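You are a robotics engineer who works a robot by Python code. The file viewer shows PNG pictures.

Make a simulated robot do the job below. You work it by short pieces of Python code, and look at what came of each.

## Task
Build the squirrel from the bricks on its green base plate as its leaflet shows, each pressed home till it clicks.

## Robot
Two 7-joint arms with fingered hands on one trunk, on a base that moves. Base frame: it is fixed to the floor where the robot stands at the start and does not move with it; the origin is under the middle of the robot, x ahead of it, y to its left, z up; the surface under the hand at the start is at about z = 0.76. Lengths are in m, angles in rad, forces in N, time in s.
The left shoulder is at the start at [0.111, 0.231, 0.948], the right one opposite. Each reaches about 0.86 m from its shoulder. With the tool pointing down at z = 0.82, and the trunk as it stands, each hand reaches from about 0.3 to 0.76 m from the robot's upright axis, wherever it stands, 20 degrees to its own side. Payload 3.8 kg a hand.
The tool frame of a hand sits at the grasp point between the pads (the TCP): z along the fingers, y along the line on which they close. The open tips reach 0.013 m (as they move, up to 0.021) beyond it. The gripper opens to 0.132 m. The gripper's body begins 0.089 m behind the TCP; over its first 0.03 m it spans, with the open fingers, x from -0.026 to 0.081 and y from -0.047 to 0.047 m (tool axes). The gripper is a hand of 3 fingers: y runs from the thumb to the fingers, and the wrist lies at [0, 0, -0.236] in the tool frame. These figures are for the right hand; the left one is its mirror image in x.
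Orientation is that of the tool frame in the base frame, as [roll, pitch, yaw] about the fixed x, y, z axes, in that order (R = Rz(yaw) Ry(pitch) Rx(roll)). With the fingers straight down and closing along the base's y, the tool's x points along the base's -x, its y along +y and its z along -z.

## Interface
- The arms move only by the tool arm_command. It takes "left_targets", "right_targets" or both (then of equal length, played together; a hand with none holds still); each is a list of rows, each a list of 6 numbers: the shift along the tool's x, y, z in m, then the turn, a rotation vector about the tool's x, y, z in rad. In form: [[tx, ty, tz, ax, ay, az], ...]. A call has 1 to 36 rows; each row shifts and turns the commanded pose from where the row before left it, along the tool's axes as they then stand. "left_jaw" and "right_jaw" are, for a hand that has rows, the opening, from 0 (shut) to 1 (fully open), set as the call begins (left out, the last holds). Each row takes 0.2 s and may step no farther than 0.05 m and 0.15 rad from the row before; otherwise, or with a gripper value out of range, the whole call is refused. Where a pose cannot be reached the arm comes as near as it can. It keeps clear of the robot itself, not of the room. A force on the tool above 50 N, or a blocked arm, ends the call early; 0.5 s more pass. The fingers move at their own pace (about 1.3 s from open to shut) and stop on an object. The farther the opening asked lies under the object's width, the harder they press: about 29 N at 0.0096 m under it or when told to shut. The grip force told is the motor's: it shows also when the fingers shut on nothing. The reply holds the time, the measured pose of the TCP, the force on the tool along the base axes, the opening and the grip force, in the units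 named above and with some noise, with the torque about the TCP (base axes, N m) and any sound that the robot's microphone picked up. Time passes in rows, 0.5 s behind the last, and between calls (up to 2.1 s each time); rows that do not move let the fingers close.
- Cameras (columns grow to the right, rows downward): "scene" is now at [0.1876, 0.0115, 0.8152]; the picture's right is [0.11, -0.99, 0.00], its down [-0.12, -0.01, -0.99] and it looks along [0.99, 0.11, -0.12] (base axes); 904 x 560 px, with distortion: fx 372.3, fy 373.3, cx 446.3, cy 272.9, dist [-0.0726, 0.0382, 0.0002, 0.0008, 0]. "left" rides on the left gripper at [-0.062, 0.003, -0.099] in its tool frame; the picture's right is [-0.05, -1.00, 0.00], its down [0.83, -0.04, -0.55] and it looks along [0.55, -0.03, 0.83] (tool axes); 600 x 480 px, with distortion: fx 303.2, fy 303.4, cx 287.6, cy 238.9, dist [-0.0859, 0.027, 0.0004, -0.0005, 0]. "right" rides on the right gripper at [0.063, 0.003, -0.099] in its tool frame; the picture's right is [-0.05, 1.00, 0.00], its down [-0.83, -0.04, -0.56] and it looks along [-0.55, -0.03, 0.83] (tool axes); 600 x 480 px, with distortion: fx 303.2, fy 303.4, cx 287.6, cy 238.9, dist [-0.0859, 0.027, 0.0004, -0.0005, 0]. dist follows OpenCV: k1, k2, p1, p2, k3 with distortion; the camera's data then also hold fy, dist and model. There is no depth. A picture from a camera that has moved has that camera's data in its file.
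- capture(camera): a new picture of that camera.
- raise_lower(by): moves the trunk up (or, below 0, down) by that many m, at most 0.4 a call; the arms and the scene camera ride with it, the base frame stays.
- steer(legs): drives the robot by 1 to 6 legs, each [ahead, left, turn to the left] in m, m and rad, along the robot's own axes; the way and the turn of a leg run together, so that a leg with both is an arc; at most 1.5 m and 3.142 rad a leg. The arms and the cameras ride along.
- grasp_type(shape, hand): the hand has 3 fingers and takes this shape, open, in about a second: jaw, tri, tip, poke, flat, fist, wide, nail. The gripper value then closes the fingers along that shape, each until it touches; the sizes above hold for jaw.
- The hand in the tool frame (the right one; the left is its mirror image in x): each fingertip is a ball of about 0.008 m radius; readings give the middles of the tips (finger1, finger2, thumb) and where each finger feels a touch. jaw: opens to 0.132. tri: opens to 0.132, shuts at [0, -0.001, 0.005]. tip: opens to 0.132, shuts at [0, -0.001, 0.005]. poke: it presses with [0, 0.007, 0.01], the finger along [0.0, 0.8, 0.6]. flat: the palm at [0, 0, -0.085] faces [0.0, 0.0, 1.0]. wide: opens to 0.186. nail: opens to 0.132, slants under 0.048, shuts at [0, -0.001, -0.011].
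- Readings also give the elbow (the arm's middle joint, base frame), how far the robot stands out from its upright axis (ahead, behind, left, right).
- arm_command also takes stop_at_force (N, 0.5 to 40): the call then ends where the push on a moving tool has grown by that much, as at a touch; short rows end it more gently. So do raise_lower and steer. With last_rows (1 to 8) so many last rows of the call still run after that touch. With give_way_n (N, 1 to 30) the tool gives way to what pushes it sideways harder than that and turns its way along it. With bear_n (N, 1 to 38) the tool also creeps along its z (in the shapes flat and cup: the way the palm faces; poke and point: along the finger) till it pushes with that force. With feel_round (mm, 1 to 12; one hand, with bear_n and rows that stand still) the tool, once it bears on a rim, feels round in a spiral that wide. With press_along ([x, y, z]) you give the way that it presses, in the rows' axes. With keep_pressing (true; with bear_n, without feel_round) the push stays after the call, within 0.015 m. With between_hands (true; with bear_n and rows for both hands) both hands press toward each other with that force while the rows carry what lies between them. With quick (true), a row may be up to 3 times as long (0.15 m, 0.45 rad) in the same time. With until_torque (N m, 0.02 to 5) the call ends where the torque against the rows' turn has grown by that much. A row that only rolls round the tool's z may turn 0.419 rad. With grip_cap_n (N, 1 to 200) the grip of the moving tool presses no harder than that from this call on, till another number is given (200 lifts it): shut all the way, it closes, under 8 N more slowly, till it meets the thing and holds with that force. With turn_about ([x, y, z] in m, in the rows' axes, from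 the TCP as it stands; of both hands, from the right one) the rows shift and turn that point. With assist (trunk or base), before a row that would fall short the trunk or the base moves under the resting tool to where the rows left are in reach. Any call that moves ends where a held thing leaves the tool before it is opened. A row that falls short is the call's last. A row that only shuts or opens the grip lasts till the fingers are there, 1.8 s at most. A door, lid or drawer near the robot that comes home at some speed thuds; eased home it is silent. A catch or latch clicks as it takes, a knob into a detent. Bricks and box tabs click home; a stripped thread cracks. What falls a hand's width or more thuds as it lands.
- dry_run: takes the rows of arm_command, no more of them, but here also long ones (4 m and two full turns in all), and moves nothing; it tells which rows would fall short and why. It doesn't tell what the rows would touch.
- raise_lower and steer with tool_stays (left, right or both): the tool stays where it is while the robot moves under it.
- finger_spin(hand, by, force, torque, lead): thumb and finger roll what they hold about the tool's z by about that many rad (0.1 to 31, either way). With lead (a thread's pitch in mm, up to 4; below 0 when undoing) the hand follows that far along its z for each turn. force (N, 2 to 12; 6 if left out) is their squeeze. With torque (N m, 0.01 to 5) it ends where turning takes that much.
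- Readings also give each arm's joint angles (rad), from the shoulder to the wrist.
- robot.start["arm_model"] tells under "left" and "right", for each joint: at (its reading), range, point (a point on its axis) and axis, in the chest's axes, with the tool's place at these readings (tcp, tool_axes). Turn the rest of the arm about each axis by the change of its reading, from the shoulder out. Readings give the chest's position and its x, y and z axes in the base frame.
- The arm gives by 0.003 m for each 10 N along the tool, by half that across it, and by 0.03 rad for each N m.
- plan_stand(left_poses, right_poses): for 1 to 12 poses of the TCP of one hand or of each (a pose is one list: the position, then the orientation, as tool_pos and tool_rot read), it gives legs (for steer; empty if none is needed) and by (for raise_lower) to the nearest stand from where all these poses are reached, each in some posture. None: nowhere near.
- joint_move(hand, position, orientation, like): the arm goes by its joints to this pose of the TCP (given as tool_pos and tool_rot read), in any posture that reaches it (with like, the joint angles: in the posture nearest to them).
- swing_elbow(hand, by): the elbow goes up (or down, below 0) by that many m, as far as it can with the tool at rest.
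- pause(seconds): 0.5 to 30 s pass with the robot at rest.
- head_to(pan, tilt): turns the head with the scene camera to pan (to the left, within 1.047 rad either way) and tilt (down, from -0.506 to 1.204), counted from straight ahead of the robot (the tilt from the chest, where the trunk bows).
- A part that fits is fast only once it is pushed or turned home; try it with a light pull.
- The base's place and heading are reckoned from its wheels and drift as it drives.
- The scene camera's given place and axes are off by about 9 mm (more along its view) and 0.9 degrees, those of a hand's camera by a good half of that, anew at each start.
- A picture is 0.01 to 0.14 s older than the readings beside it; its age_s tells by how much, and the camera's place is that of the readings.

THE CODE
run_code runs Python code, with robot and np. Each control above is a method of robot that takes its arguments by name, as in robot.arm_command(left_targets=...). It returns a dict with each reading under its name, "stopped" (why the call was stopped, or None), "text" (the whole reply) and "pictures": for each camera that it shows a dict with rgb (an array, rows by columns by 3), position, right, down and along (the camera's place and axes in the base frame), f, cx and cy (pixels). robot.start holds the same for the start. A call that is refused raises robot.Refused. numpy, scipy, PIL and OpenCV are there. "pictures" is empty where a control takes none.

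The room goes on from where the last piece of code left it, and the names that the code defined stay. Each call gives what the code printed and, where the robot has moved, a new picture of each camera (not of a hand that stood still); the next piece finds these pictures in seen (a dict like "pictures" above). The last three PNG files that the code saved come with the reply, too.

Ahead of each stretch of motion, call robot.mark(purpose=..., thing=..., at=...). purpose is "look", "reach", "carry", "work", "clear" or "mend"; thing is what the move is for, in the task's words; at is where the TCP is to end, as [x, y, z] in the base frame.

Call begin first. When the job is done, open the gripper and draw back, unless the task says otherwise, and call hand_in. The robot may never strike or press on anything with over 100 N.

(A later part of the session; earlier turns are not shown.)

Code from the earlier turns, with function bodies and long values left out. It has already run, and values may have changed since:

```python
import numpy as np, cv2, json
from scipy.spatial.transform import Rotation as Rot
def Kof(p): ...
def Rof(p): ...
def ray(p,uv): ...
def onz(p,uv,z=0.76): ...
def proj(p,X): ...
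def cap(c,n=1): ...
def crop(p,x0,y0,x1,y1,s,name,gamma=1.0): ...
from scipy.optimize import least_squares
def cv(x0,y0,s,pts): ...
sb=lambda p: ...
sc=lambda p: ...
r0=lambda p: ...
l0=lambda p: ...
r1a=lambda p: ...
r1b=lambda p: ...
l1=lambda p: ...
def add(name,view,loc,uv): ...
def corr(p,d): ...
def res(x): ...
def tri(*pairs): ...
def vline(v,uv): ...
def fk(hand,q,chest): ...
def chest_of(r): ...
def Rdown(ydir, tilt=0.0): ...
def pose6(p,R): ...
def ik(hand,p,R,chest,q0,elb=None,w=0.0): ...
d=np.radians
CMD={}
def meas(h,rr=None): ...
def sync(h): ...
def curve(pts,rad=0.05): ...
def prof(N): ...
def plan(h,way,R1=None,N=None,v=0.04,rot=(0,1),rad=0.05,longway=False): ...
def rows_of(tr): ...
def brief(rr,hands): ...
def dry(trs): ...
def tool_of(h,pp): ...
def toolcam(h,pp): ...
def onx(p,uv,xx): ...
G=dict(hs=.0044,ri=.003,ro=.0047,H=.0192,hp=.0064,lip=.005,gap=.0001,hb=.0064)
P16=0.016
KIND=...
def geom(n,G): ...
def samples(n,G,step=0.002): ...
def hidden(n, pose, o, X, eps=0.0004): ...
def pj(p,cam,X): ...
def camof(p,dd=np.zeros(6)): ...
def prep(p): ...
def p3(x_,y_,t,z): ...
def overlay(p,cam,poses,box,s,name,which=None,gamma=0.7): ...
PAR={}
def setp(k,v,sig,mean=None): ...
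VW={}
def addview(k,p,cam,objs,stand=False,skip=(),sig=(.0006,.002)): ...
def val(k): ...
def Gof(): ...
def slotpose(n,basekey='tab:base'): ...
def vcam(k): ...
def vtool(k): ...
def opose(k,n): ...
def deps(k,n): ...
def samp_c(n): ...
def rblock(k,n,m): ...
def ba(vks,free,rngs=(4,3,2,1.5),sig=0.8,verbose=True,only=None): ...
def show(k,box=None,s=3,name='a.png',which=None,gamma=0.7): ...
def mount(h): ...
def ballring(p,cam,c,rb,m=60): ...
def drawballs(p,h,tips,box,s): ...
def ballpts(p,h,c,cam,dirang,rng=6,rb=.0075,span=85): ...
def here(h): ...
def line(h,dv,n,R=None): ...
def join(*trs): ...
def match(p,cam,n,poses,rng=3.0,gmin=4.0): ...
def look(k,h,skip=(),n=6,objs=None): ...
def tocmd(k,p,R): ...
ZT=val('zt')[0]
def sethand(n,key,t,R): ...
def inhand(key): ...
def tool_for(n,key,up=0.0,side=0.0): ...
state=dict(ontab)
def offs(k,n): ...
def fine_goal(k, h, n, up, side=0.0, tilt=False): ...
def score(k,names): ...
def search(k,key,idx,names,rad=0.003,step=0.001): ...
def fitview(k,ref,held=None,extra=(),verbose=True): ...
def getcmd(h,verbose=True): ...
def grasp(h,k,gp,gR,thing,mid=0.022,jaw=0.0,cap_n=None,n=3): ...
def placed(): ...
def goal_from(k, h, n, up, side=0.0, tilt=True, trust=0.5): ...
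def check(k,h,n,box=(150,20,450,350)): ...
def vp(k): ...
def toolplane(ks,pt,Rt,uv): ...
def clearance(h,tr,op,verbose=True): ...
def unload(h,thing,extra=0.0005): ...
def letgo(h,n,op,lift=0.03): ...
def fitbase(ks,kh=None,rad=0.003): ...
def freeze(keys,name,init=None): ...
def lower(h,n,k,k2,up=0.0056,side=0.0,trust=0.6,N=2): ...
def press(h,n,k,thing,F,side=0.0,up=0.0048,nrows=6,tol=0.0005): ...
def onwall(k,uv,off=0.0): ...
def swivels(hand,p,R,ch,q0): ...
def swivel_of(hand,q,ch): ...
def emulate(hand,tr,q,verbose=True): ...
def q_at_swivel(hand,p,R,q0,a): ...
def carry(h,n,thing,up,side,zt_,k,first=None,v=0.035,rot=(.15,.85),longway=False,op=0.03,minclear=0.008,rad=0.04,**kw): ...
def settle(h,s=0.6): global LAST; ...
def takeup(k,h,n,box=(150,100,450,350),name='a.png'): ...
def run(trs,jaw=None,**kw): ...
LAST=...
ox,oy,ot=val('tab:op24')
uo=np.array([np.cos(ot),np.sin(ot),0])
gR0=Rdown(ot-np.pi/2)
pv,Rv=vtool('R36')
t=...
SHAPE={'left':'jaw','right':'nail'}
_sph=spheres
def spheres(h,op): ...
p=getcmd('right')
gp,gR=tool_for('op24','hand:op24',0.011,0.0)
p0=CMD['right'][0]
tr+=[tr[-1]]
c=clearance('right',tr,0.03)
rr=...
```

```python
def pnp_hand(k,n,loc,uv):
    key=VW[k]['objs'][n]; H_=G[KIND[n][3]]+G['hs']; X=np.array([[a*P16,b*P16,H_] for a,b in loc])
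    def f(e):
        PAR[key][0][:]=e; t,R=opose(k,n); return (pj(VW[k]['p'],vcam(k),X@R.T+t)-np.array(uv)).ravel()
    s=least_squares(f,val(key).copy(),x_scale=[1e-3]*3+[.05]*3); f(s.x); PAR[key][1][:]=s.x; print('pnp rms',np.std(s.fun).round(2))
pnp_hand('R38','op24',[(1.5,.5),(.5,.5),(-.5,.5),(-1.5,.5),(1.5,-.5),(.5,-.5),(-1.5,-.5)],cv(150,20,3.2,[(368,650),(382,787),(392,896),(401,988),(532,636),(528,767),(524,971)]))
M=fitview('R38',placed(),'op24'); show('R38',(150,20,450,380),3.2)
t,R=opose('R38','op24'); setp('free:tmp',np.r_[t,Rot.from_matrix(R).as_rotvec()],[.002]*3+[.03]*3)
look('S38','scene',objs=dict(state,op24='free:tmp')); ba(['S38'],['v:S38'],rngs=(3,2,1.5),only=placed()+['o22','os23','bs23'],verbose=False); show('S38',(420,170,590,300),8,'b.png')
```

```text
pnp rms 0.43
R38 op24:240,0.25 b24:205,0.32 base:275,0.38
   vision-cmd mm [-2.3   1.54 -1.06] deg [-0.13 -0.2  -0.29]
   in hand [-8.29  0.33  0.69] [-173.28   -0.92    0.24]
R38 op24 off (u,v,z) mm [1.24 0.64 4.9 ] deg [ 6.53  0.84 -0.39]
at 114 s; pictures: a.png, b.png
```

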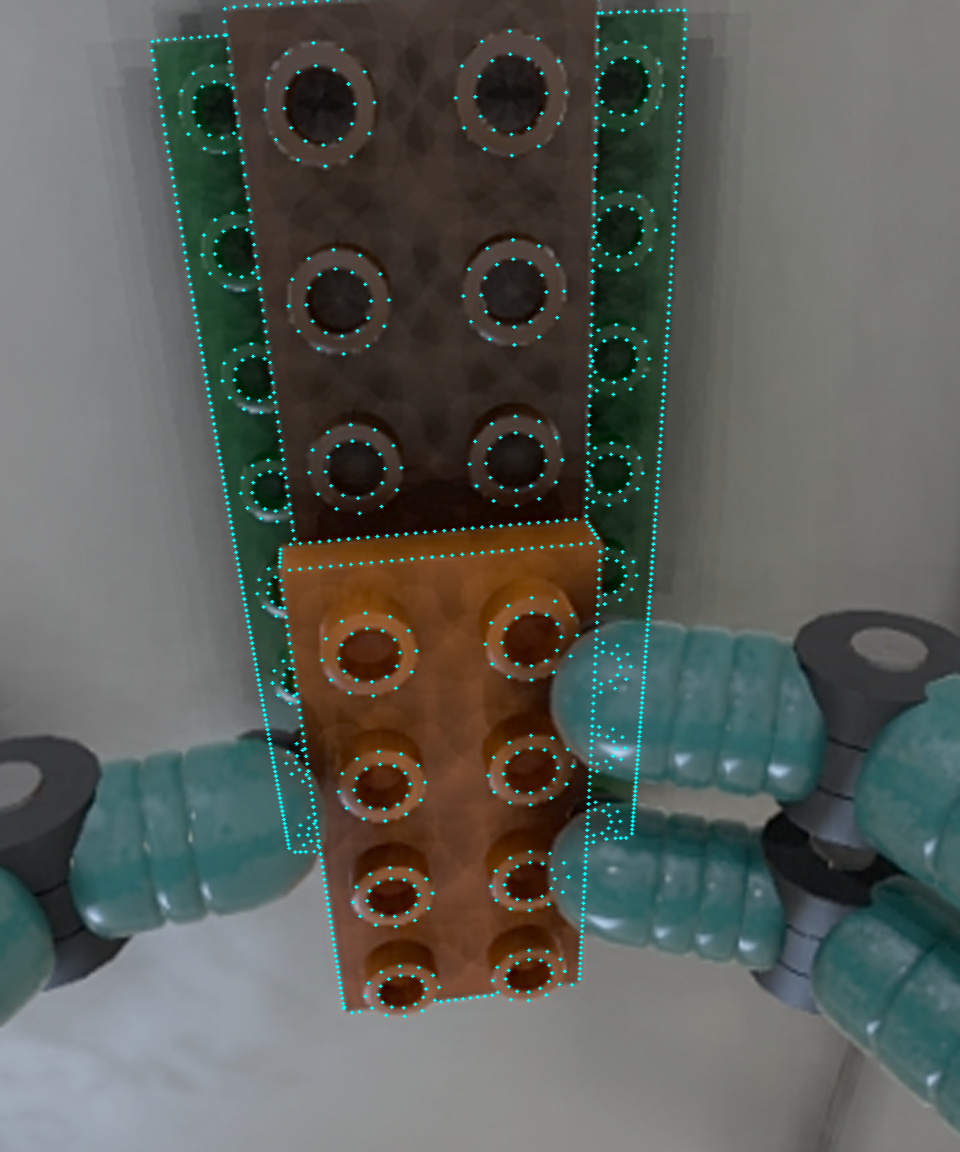

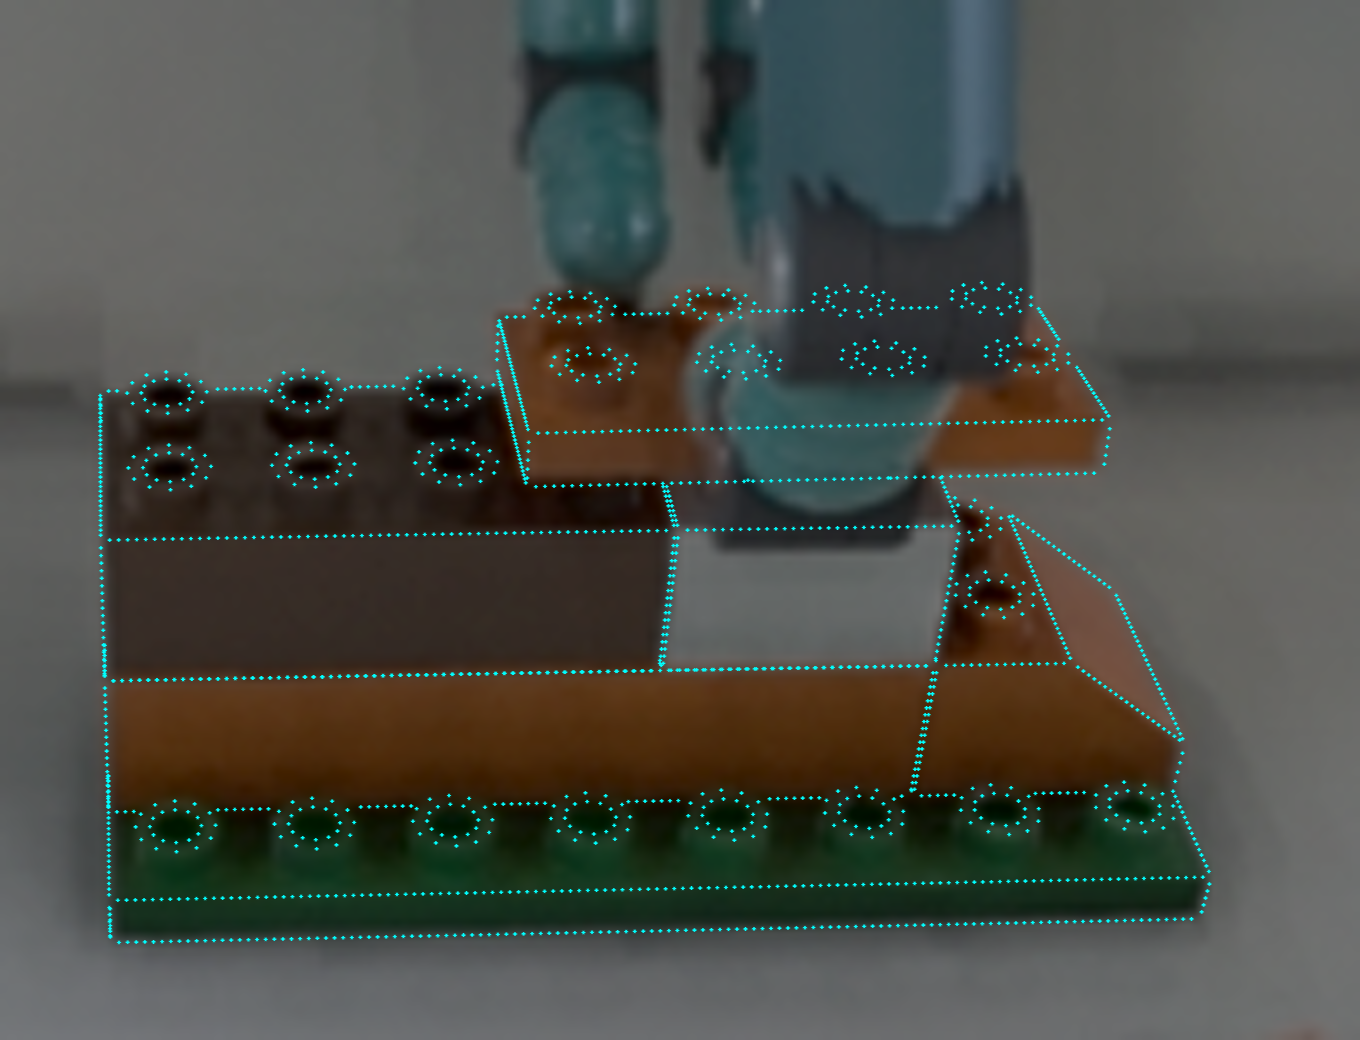

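```python
lower('right','op24','R38','R39',up=0.0052,side=0.0,trust=1.0,N=2); show('R39',(150,20,450,380),3.2)
```

```text
t 115.0 stopped: None | chest [0.2205, -0.0018, 1.1593] robot [0.2143, 0.0004, -0.004] out [0.567, 0.28, 0.623, 0.383]
  right [ 0.716  -0.0902  0.8129] d_cmd mm [-0.8  1.8 -0.2] deg [0.06 0.07 0.11] F [-0.5, 0.0, 0.6] T [-0.05, 0.0, 0.02] open 0.0221 grip 5.0
   q [1.902, 0.712, -1.96, 1.634, 1.625, -0.894, 1.339] elbow [0.5746, -0.308, 1.2172] tips [[0.0121, 0.018, -0.0115], [-0.0121, 0.0183, -0.0109], [0.0006, -0.0213, -0.0121]]
  >> right_touch: [[0.0157, 0.013, -0.0043], [-0.0142, 0.0129, -0.0047], [-0.0024, -0.0147, -0.0036]]
  >> right joints allow a turn about the tool's z of: [1.92, -4.189]
R39 op24:245,0.25 b24:208,0.39 base:281,0.37
   vision-cmd mm [-1.64  1.6  -1.46] deg [-0.08  0.31 -0.05]
   in hand [-8.32 -0.13  1.5 ] [-176.66   -0.63    0.04]
R39 op24 off (u,v,z) mm [ 0.09 -0.31  3.95] deg [-2.88 -0.27  0.47]
at 115 s; pictures: scene, right, a.png
```

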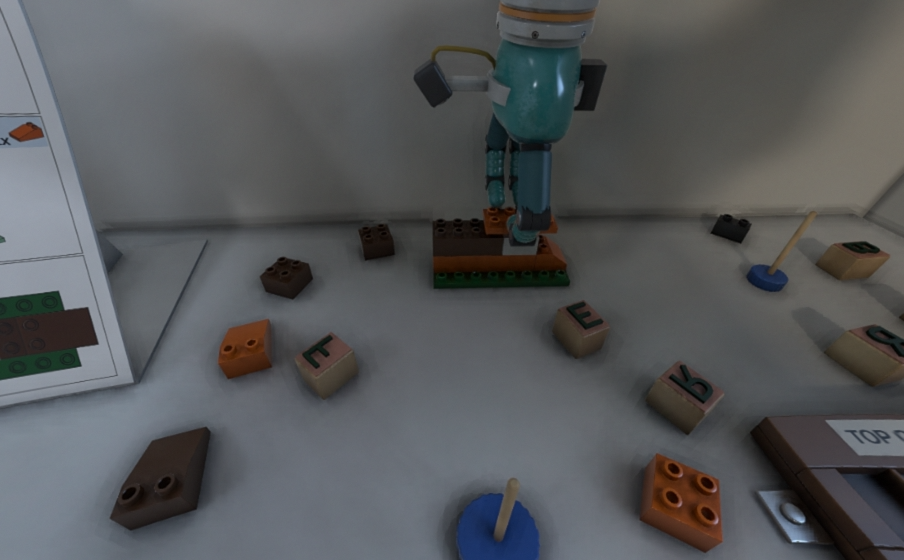

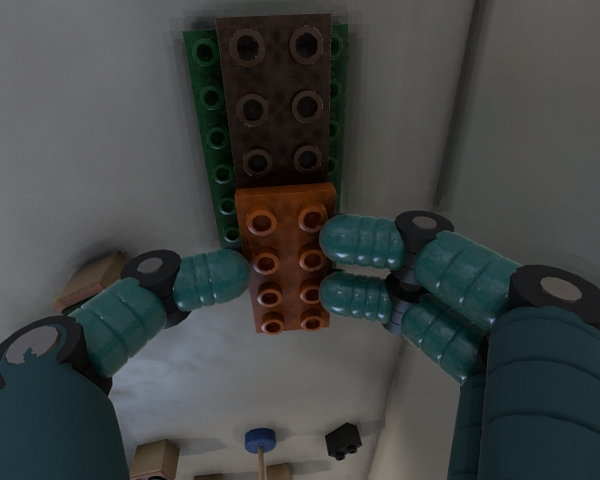

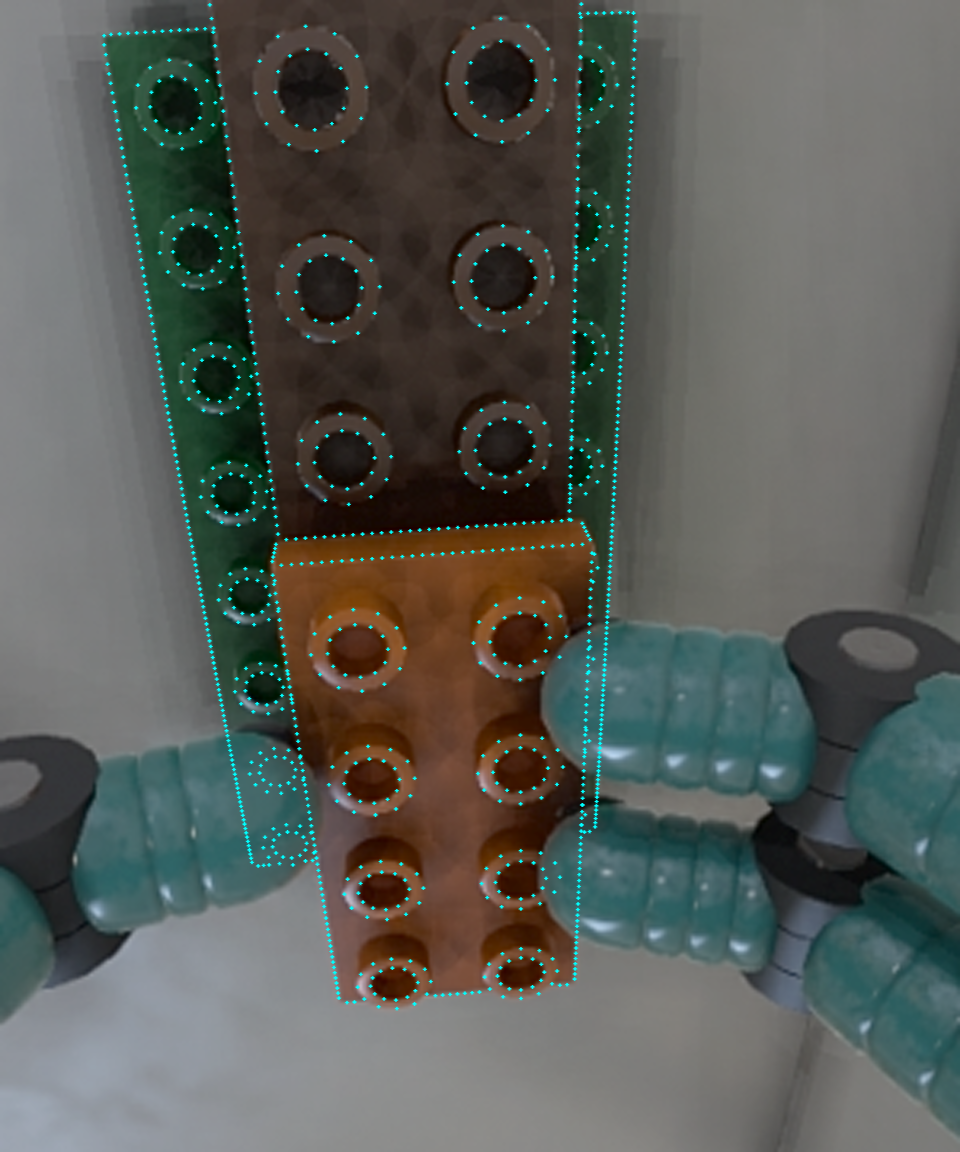

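```python
gp,gR=fine_goal('R39','right','op24',0.0039,0.0,True)
robot.mark(purpose="work", thing="orange 2x4 plate", at=[float(v) for v in gp-[0,0,0.004]])
tr=plan('right',[gp],gR,N=1); tr+=[tr[-1]]*6
rr=run({'right':tr},bear_n=21,press_along=[float(v) for v in gR.T@[0,0,-1.]])
look('R40','right',objs=state); VW['R40']['cmd']=meas('right'); M=fitview('R40',placed())
pv,Rv=vtool('R40'); t,R=slotpose('op24'); sethand('op24','hand:op24',Rv.T@(t+[0,0,.001]-pv),Rv.T@R)
M=ba(['R40'],['hand:op24'],rngs=(5,3,2,1.5),only=['op24']); offs('R40','op24'); show('R40',(150,20,450,380),3.2)
```

```text
t 116.5 stopped: None | chest [0.2185, -0.0004, 1.161] robot [0.2142, 0.0004, -0.004] out [0.571, 0.28, 0.623, 0.381]
  right [ 0.7169 -0.0901  0.8051] d_cmd mm [ 0.3  1.9 -8. ] deg [ 0.12 -0.3  -0.  ] F [-1.1, -2.3, 21.9] T [-0.08, -0.05, 0.01] open 0.0243 grip 4.7
   q [1.868, 0.693, -1.937, 1.566, 1.684, -0.923, 1.269] elbow [0.5787, -0.3073, 1.2049] tips [[0.0122, 0.018, -0.013], [-0.0123, 0.0184, -0.0128], [0.0, -0.0223, -0.0135]]
  >> left_mean force: [0.01, -0.21, -0.2]
  >> right_mean force: [-1.08, -0.87, 15.71]
  >> right_touch: [[0.011, 0.0117, -0.0054], [-0.0153, 0.0119, -0.0061], [-0.0004, -0.016, -0.0049]]
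  >> right joints allow a turn about the tool's z of: [1.745, -4.189]
  >> heard: click
R40 b24:212,0.34 w22:4,0.59 base:279,0.31
   vision-cmd mm [-0.9  -0.68 -0.67] deg [-0.01 -0.08 -0.24]
R40/op24:230,0.23
hand:op24 [   -8.3    -0.9    -1.4 -3074.1     6.3   -27.1] +- [0.2 0.1 0.2 5.4 2.6 5.5]
R40 op24 off (u,v,z) mm [-0.29 -0.1  -0.5 ] deg [-0.15  0.17  0.09]
at 117 s; pictures: scene, right, a.png
```

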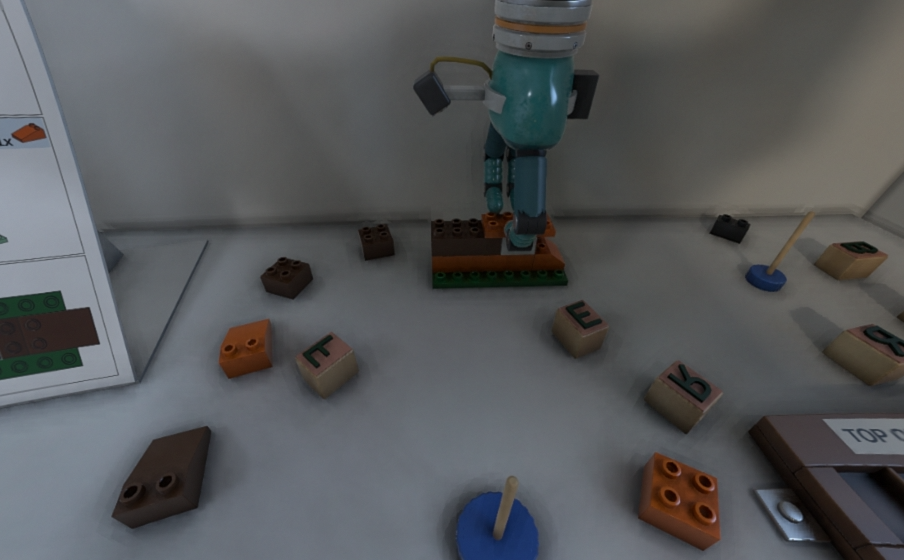

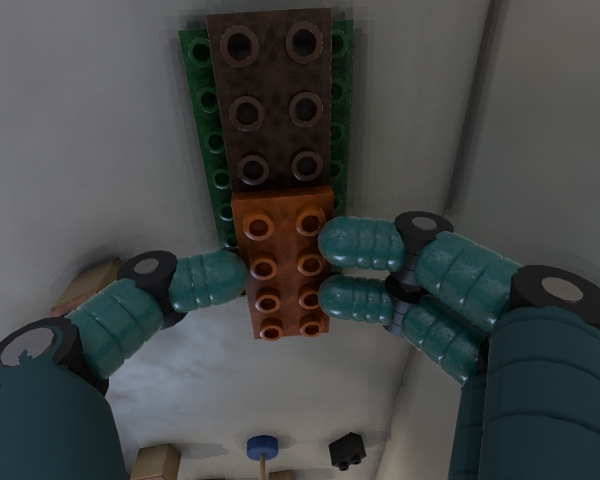

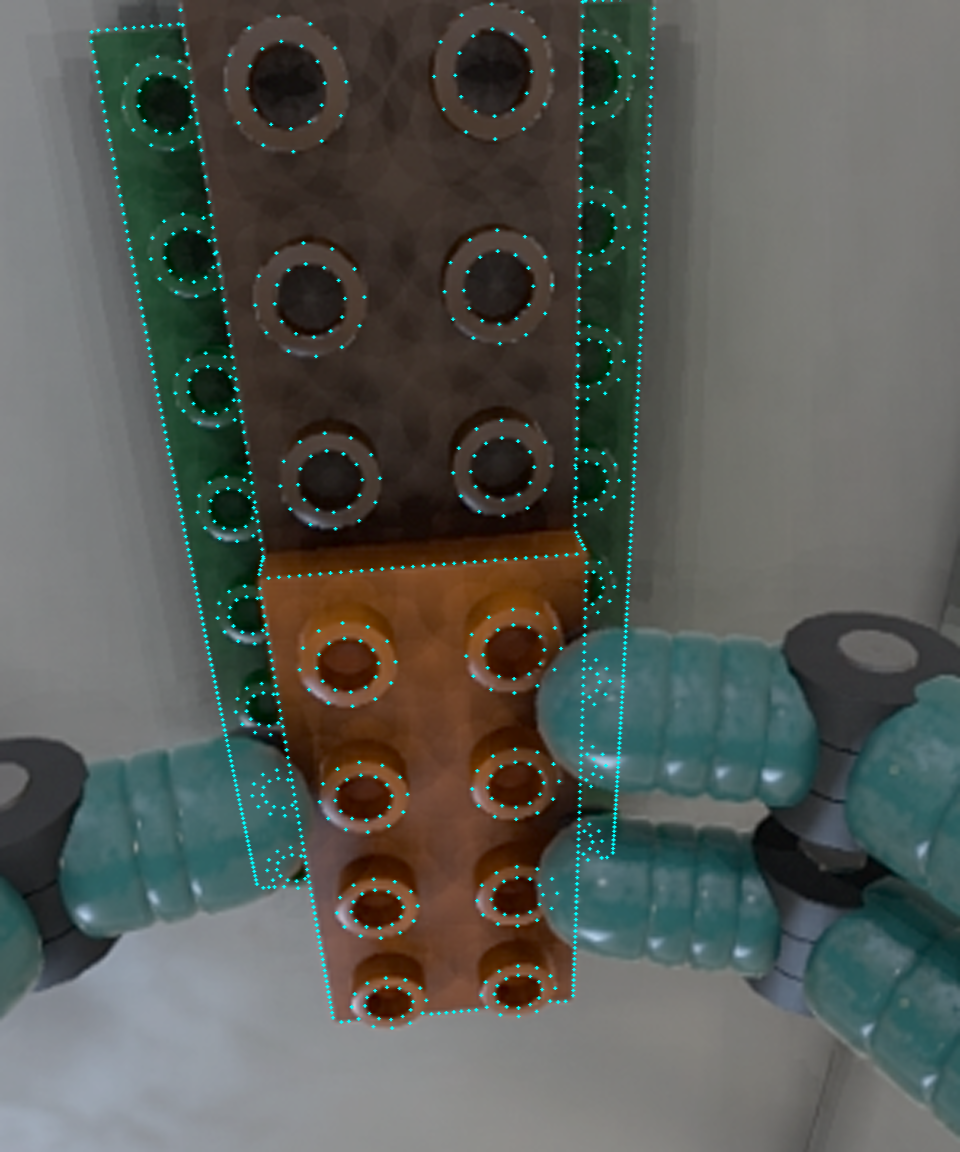

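```python
unload('right',"orange 2x4 plate",0.001)
p0=CMD['right'][0]
rr=run({'right':join(line('right',[0,0,0],1),plan('right',[p0+[0,0,0.025]],N=2))},jaw={'right':0.04},grip_cap_n=200); state['op24']='mod:base'
qx,qy,qt=val('tab:b22b'); gR=Rdown(qt,d(-10))
tr=plan('right',[[0.70,-0.06,0.852],[0.715,0.01,0.852],[0.745,0.036,0.845]],gR,v=0.03,rot=(0,.92),rad=0.04)
c=clearance('right',tr,0.04); o=emulate('right',tr,LAST['right_joint angles']); SHAPE['right']='jaw'; c2=clearance('right',[tr[-1]]*2,0.132)
robot.mark(purpose="reach", thing="brown 2x2 brick", at=[float(qx),float(qy),0.78])
if min(c.min(),c2.min())>0.008:
    rr=run({'right':tr})
    LAST=robot.grasp_type(shape='jaw',hand='right')
    tr=join(line('right',[0,0,0],1),plan('right',[[qx,qy,0.832],[qx,qy,0.812]],gR,N=4,rad=.01)); clearance('right',tr,0.046)
    rr=run({'right':tr},jaw={'right':0.046}); settle('right',0.5)
    look('R41','right',objs=state); look('S41','scene',objs=state); fitbase('S41')
    M=fitview('R41',['b22b']); show('R41',None,2)
```

```text
aim right [ 0.7159 -0.0906  0.7951] - tracked mm [ -0.7   1.4 -18. ]
t 117.2 stopped: None | chest [0.2213, -0.0004, 1.1602] robot [0.2143, 0.0005, -0.004] out [0.57, 0.28, 0.623, 0.382]
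  right [ 0.7171 -0.0902  0.8066] d_cmd mm [0.5 1.8 0.5] deg [0.14 0.04 0.  ] F [0.6, 0.6, 2.3] T [-0.04, -0.07, 0.0] open 0.0216 grip 5.1
   q [1.873, 0.702, -1.932, 1.576, 1.686, -0.93, 1.269] elbow [0.5772, -0.3065, 1.2065] tips [[0.0124, 0.0179, -0.011], [-0.0114, 0.0177, -0.0117], [-0.0005, -0.0217, -0.0127]]
  >> right_touch: [[0.0127, 0.0123, -0.0048], [-0.015, 0.0119, -0.006], [-0.0004, -0.0161, -0.0042]]
  >> right joints allow a turn about the tool's z of: [1.745, -4.189]
t 119.2 stopped: None | chest [0.2214, -0.0005, 1.1604] robot [0.2143, 0.0004, -0.004] out [0.576, 0.28, 0.623, 0.387]
  right [ 0.7169 -0.0904  0.8312] d_cmd mm [0.3 1.6 0.1] deg [0.09 0.1  0.  ] F [-0.8, 0.1, 0.3] T [0.05, 0.03, 0.04] open 0.0405 grip 0.0
   q [1.904, 0.728, -1.908, 1.597, 1.714, -0.97, 1.257] elbow [0.5717, -0.3151, 1.2202] tips [[0.0114, 0.0283, -0.0117], [-0.0119, 0.0279, -0.011], [0.0001, -0.0297, -0.012]]
  >> right joints allow a turn about the tool's z of: [1.745, -4.189]
clear mm: back wall 14 right wall 425 sticks 155 rows 17
  end q [ 1.9   0.42 -1.79  1.33  1.65 -1.03 -0.5 ] elbow [ 0.585 -0.218  1.201] swivel 27 min elbow-wall mm 175 end 272
clear mm: back wall 34 right wall 520 sticks 190 rows 1
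t 122.9 stopped: None | chest [0.2186, -0.0011, 1.1614] robot [0.2143, 0.0004, -0.004] out [0.552, 0.28, 0.623, 0.304]
  right [0.7457 0.0386 0.8482] d_cmd mm [0.7 2.6 3.2] deg [-0.13  0.18  0.05] F [0.4, -0.1, 0.3] T [0.05, 0.03, 0.05] open 0.0407 grip 0.1
   q [1.906, 0.419, -1.782, 1.323, 1.656, -1.042, -0.504] elbow [0.5854, -0.2168, 1.1997] tips [[0.0114, 0.0283, -0.0117], [-0.0119, 0.0279, -0.011], [0.0001, -0.0297, -0.012]]
  >> right joints allow a turn about the tool's z of: [3.491, -2.443]
clear mm: back wall 22 right wall 534 sticks 187 rows 5
t 126.9 stopped: None | chest [0.2185, -0.0012, 1.1614] robot [0.2143, 0.0004, -0.004] out [0.56, 0.28, 0.623, 0.304]
  right [0.7552 0.0411 0.8131] d_cmd mm [-1.4  2.9  1.1] deg [ 0.01  0.09 -0.05] F [-0.8, 0.3, -0.1] T [0.01, 0.0, 0.01] open 0.0456 grip 0.0
   q [1.838, 0.363, -1.789, 1.22, 1.628, -1.016, -0.545] elbow [0.5856, -0.2079, 1.1719] tips [[0.0123, 0.0312, 0.0052], [-0.0115, 0.0315, 0.0045], [-0.0002, -0.0327, 0.0043]]
  >> right joints allow a turn about the tool's z of: [3.491, -2.443]
base [ 0.7154 -0.0819  1.5082] moved [-0.   0.8  3.5] S41/o26:88,0.40 S41/op24:213,0.28 S41/b24:177,0.26 S41/w22:47,0.26 S41/os22:75,0.31 S41/base:222,0.28
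R41 b22b:170,0.26
   vision-cmd mm [-3.04  2.38  1.23] deg [ 0.04  0.07 -0.11]
at 127 s; pictures: scene, right, a.png
```

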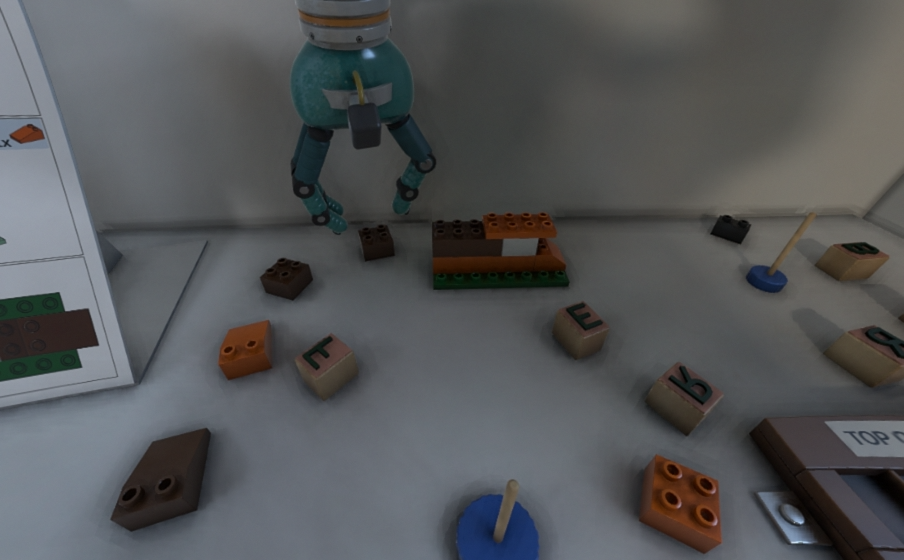

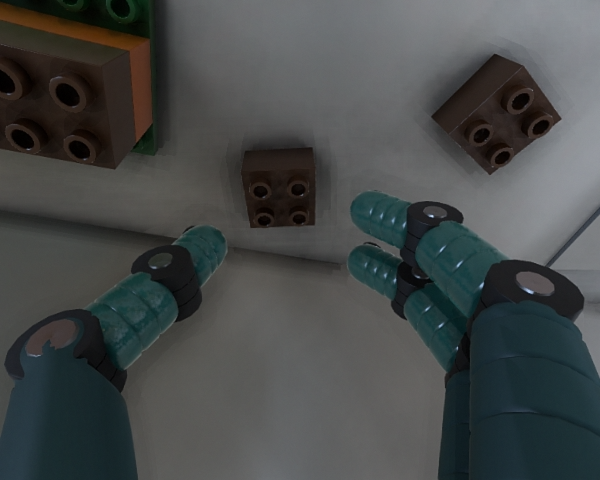

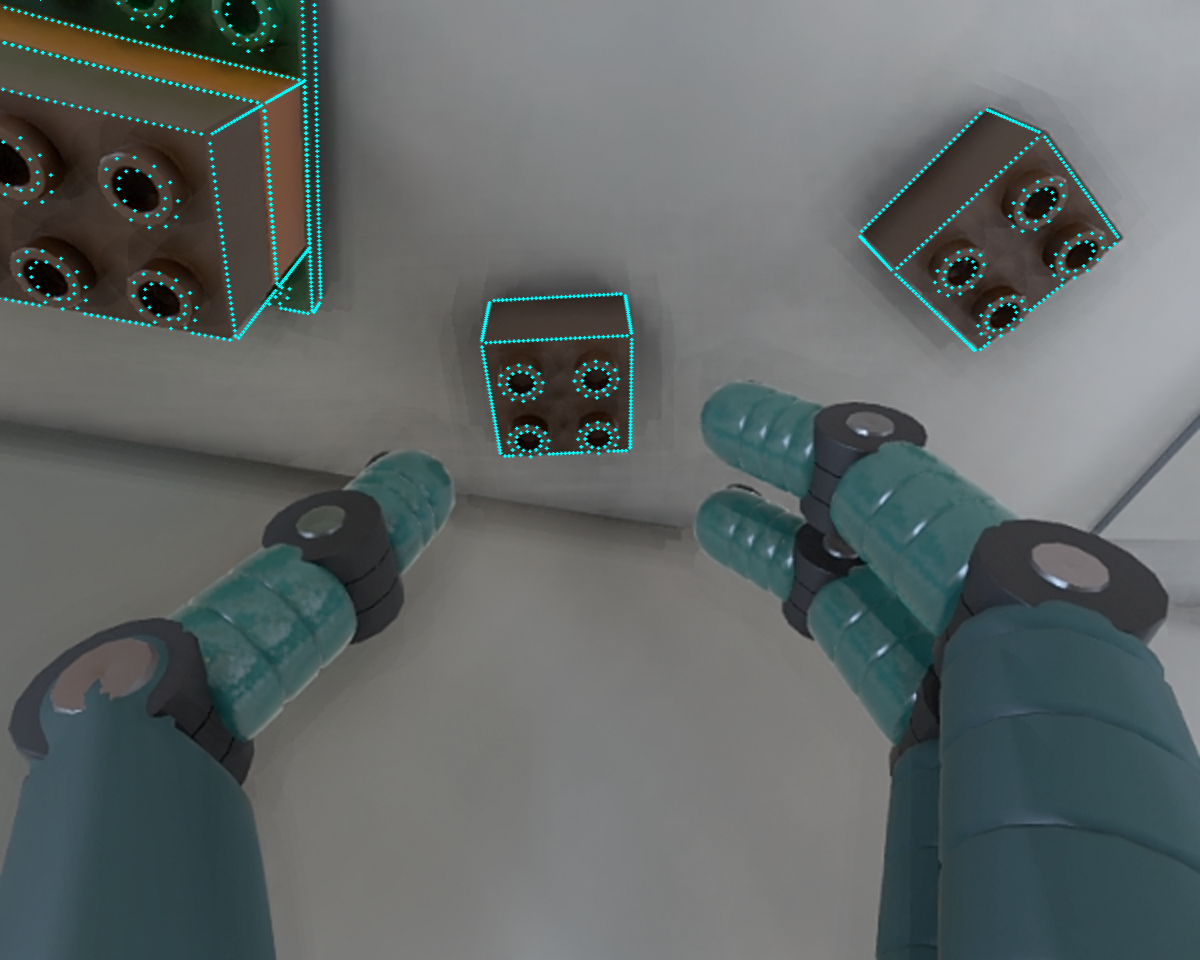

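```python
def rebase(k):
    h=VW[k]['cam']; CMD[h]=vtool(k); VW[k]['cmd']=CMD[h]
rebase('R41')
if grasp('right','R41',np.array([qx,qy,ZT+0.014])-gR@[0,0.0005,0.0047],gR,"brown 2x2 brick"):
    t,R=takeup('R42','right','b22b',name='b.png')
    if abs(t[0])<.007 and abs(t[1])<.005 and 0.014<t[2]<0.023:
        if carry('right','b22b',"brown 2x2 brick",0.0075,0.0,0.85,'R43',rad=0.03,v=0.03):
            settle('right',0.5); look('R43','right',objs=state)
            M=fitview('R43',placed(),'b22b'); show('R43',(20,40,450,350),3)
```

```text
t 129.5 stopped: None | chest [0.2203, -0.0019, 1.1602] robot [0.2143, 0.0004, -0.004] out [0.564, 0.28, 0.623, 0.305]
  right [0.758  0.0375 0.7793] d_cmd mm [ 2.1 -0.  -0.6] deg [ 0.01  0.09 -0.05] F [0.1, -0.1, -0.7] T [0.06, 0.01, -0.02] open 0.0456 grip 0.1
   q [1.792, 0.328, -1.827, 1.161, 1.62, -0.963, -0.567] elbow [0.5836, -0.1991, 1.1511] tips [[0.0123, 0.0312, 0.0052], [-0.0115, 0.0315, 0.0045], [-0.0002, -0.0327, 0.0043]]
  >> right joints allow a turn about the tool's z of: [3.84, -2.443]
t 131.1 stopped: None | chest [0.2203, -0.0019, 1.1601] robot [0.2143, 0.0004, -0.004] out [0.563, 0.28, 0.623, 0.305]
  right [0.758  0.0373 0.7793] d_cmd mm [ 2.1 -0.2 -0.6] deg [ 0.01  0.09 -0.05] F [-0.6, -0.2, -0.2] T [0.01, 0.02, 0.02] open 0.0275 grip 29.0
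   q [1.792, 0.328, -1.827, 1.161, 1.62, -0.963, -0.565] elbow [0.582, -0.203, 1.1527] tips [[0.0115, 0.0198, 0.0051], [-0.0118, 0.0217, 0.0049], [0.0003, -0.0218, 0.003]]
  >> left_mean force: [0.06, -0.07, -0.1]
  >> right_mean force: [0.04, 0.05, -0.02]
  >> right_touch: [[0.0103, 0.0152, 0.0049], [-0.0124, 0.016, 0.0046], [0.0006, -0.0165, 0.0027]]
  >> right joints allow a turn about the tool's z of: [3.84, -2.443]
   in hand [ 2.51 -0.56 16.71] [-171.12   -1.36   88.88] [(131, np.float64(0.21))]
[ 0.7183 -0.0339  0.8305] [178.4608   8.8547 175.2772]
clear mm: back wall 23 right wall 465 sticks 154 rows 9
  end q [ 1.9   0.6  -1.87  1.59  1.58 -0.97 -0.11] elbow [ 0.582 -0.275  1.215] swivel 30 min elbow-wall mm 213 end 214
t 133.1 stopped: None | chest [0.2203, -0.0019, 1.1603] robot [0.2143, 0.0004, -0.004] out [0.53, 0.28, 0.623, 0.344]
  right [ 0.7208 -0.0342  0.8294] d_cmd mm [ 2.5 -0.3 -1.1] deg [-0.18  0.05  0.08] F [0.1, 0.6, -0.1] T [0.0, 0.0, 0.0] open 0.0274 grip 29.3
   q [1.908, 0.602, -1.869, 1.576, 1.581, -0.974, -0.122] elbow [0.5818, -0.2754, 1.2131] tips [[0.0115, 0.0198, 0.0051], [-0.0118, 0.0217, 0.0049], [0.0003, -0.0218, 0.003]]
  >> right_touch: [[0.0114, 0.0149, 0.0048], [-0.0115, 0.0171, 0.0045], [-0.0002, -0.0159, 0.0031]]
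  >> right joints allow a turn about the tool's z of: [3.142, -2.793]
R43 o26:110,0.41 op24:270,0.27 b24:100,0.26 w22:46,0.32 os22:58,0.57 b22b:133,0.24 base:320,0.31
   vision-cmd mm [ 1.57  0.16 -1.5 ] deg [-0.13 -0.11  0.26]
   in hand [ 2.62 -0.61 16.58] [-170.97   -1.29   88.7 ]
R43 b22b off (u,v,z) mm [ 0.17 -1.47  6.11] deg [0.03 0.08 0.45]
at 134 s; pictures: scene, right, b.png, a.png
```

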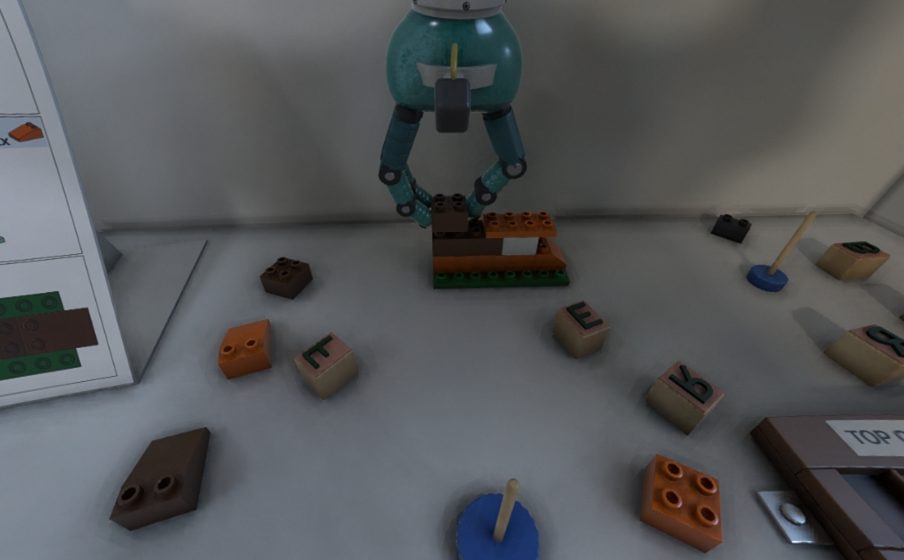

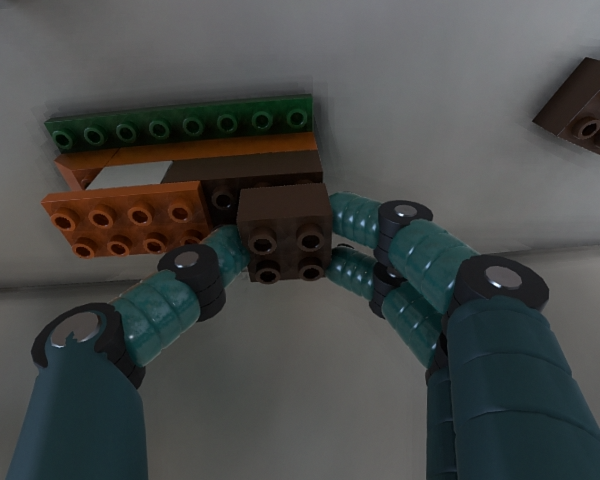

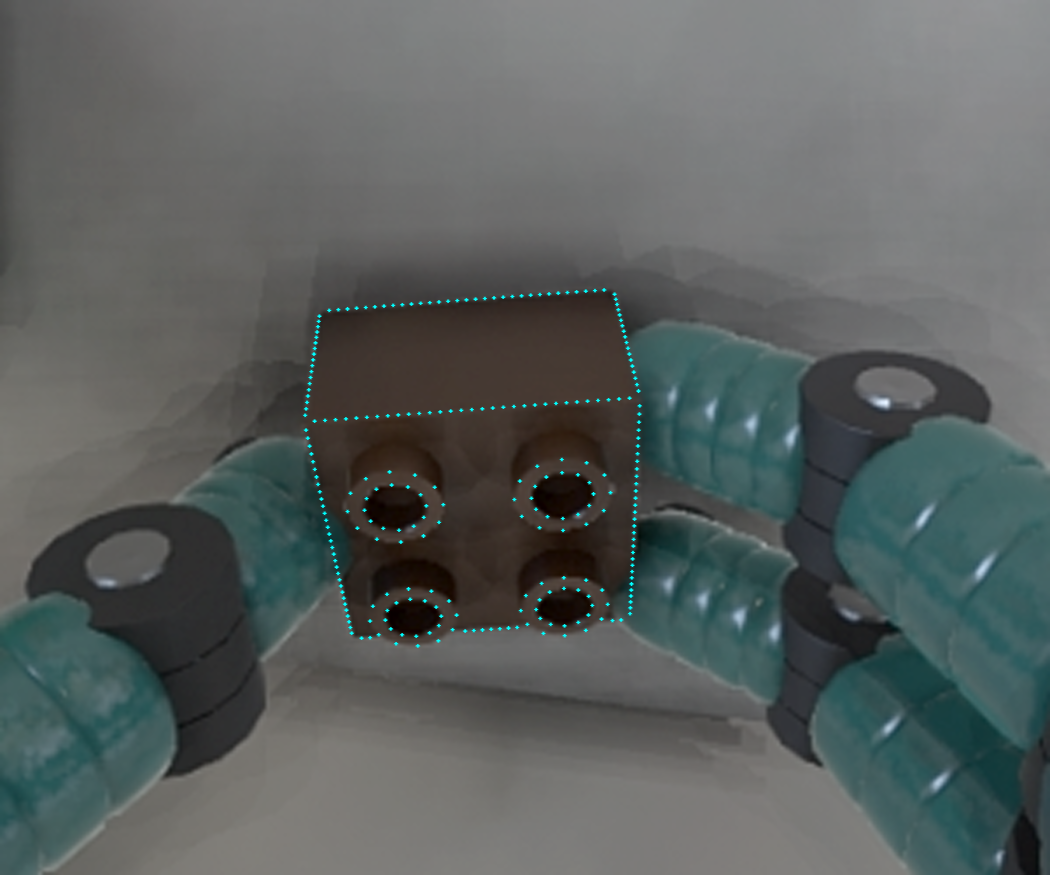

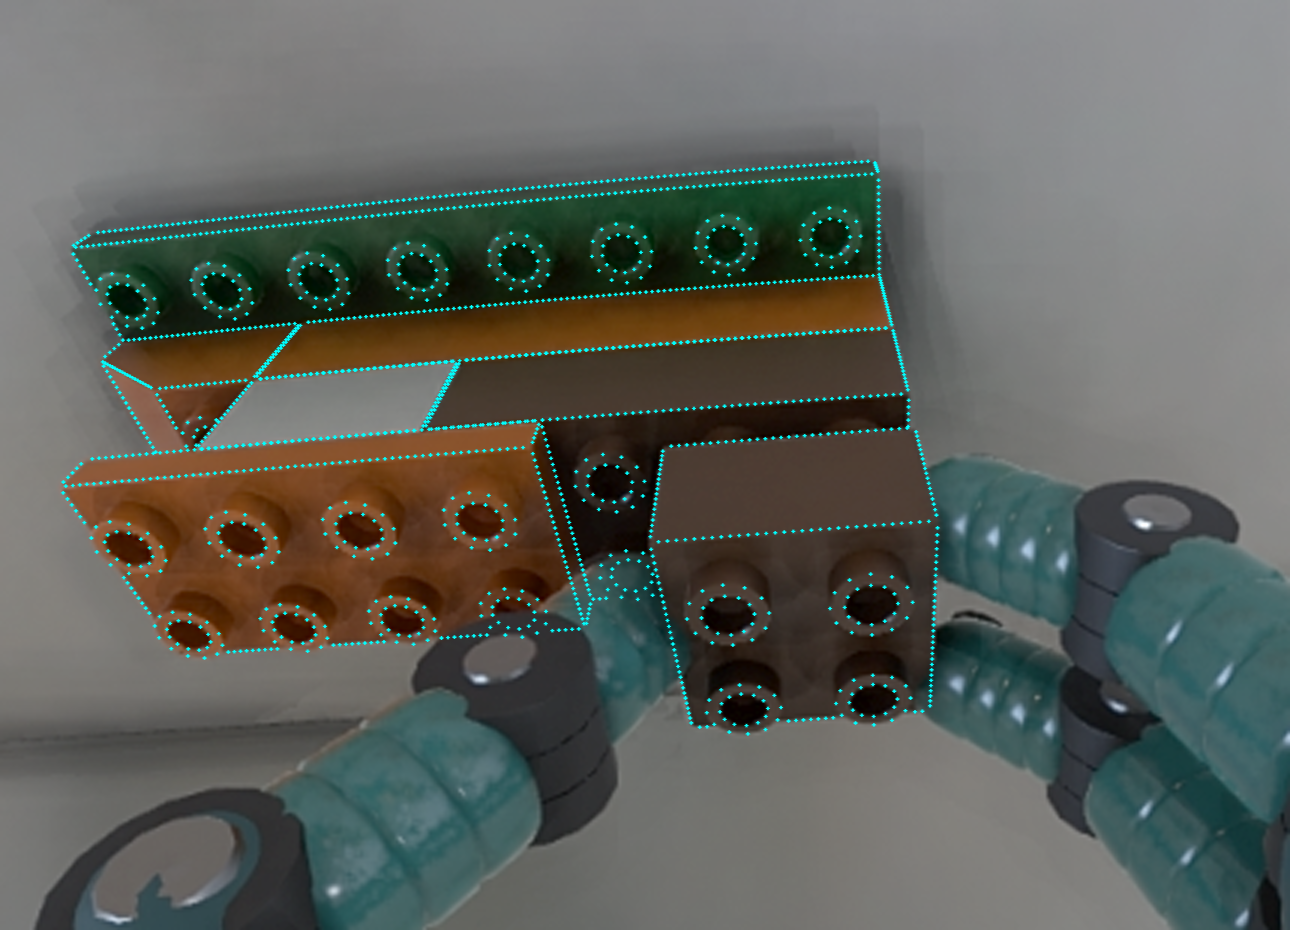

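```python
def press(h,n,k,thing,F,side=0.0,up=0.005,nrows=6,tol=0.0006,bias=0.0003,maxoff=0.003):
    gp,gR=goal_from(k,h,n,up,side,True,1.0); away=vcam(k)[1][:,2].copy(); away[2]=0; gp=gp+bias*away/np.linalg.norm(away)
    e=gp-CMD[h][0]
    robot.mark(purpose="work", thing=thing, at=[float(v) for v in gp-[0,0,up]])
    if np.linalg.norm(e[:2])>maxoff: print('too far off, not pressing',e); return False
    if np.linalg.norm(e[:2])>tol:
        rr=run({h:plan(h,[gp],gR,N=1)}); tr=line(h,[0,0,0],nrows)
    else:
        tr=plan(h,[np.r_[gp[:2],CMD[h][0][2]]],gR,N=1); tr+=[tr[-1]]*(nrows-1)
    rr=run({h:tr},bear_n=F,press_along=[float(v) for v in gR.T@[0,0,-1.]])
    return 'click' in rr['text']
ok=press('right','b22b','R43',"brown 2x2 brick",19)
check('R44','right','b22b',(20,40,450,350))
```

```text
t 134.1 stopped: None | chest [0.2202, -0.0019, 1.1603] robot [0.2143, 0.0004, -0.004] out [0.529, 0.28, 0.623, 0.344]
  right [ 0.7214 -0.0353  0.8286] d_cmd mm [ 4.3 -1.3 -0.8] deg [-0.27 -0.04  0.18] F [0.0, 0.0, -0.4] T [-0.01, -0.02, 0.01] open 0.0274 grip 29.0
   q [1.906, 0.604, -1.871, 1.58, 1.578, -0.974, -0.11] elbow [0.5818, -0.2754, 1.2131] tips [[0.0115, 0.0198, 0.0051], [-0.0118, 0.0217, 0.0049], [0.0003, -0.0218, 0.003]]
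  >> right_touch: [[0.011, 0.0145, 0.0044], [-0.0121, 0.0158, 0.005], [0.0, -0.0165, 0.0027]]
  >> right joints allow a turn about the tool's z of: [3.142, -2.793]
t 135.6 stopped: None | chest [0.2178, -0.0003, 1.1609] robot [0.2143, 0.0004, -0.004] out [0.53, 0.28, 0.623, 0.343]
  right [ 0.7207 -0.0351  0.8222] d_cmd mm [ 3.6 -1.1 -7.2] deg [-0.29 -0.26  0.06] F [-3.3, -4.4, 19.5] T [-0.24, 0.03, 0.01] open 0.0284 grip 29.5
   q [1.892, 0.593, -1.873, 1.567, 1.56, -0.969, -0.105] elbow [0.5836, -0.2727, 1.2082] tips [[0.0115, 0.0198, 0.0051], [-0.0118, 0.0217, 0.0049], [0.0003, -0.0218, 0.003]]
  >> left_mean force: [0.11, -0.02, 0.07]
  >> right_mean force: [-1.24, -2.17, 12.76]
  >> right_touch: [[0.0111, 0.0154, 0.0052], [-0.0124, 0.0158, 0.0046], [-0.0001, -0.0185, 0.0066]]
  >> right joints allow a turn about the tool's z of: [3.142, -2.793]
  >> heard: click
R44 o26:110,0.51 op24:258,0.31 b24:83,0.42 w22:46,0.30 os22:58,0.48 b22b:127,0.25 base:320,0.36
   vision-cmd mm [-1.79  1.53 -0.47] deg [-0.09 -0.23  0.17]
   in hand [ 2.67 -0.69 15.64] [-170.62   -1.34   88.56]
R44 b22b off (u,v,z) mm [ 0.11 -0.39 -0.25] deg [-0.06  0.29  0.11]
at 136 s; pictures: scene, right, a.png
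```

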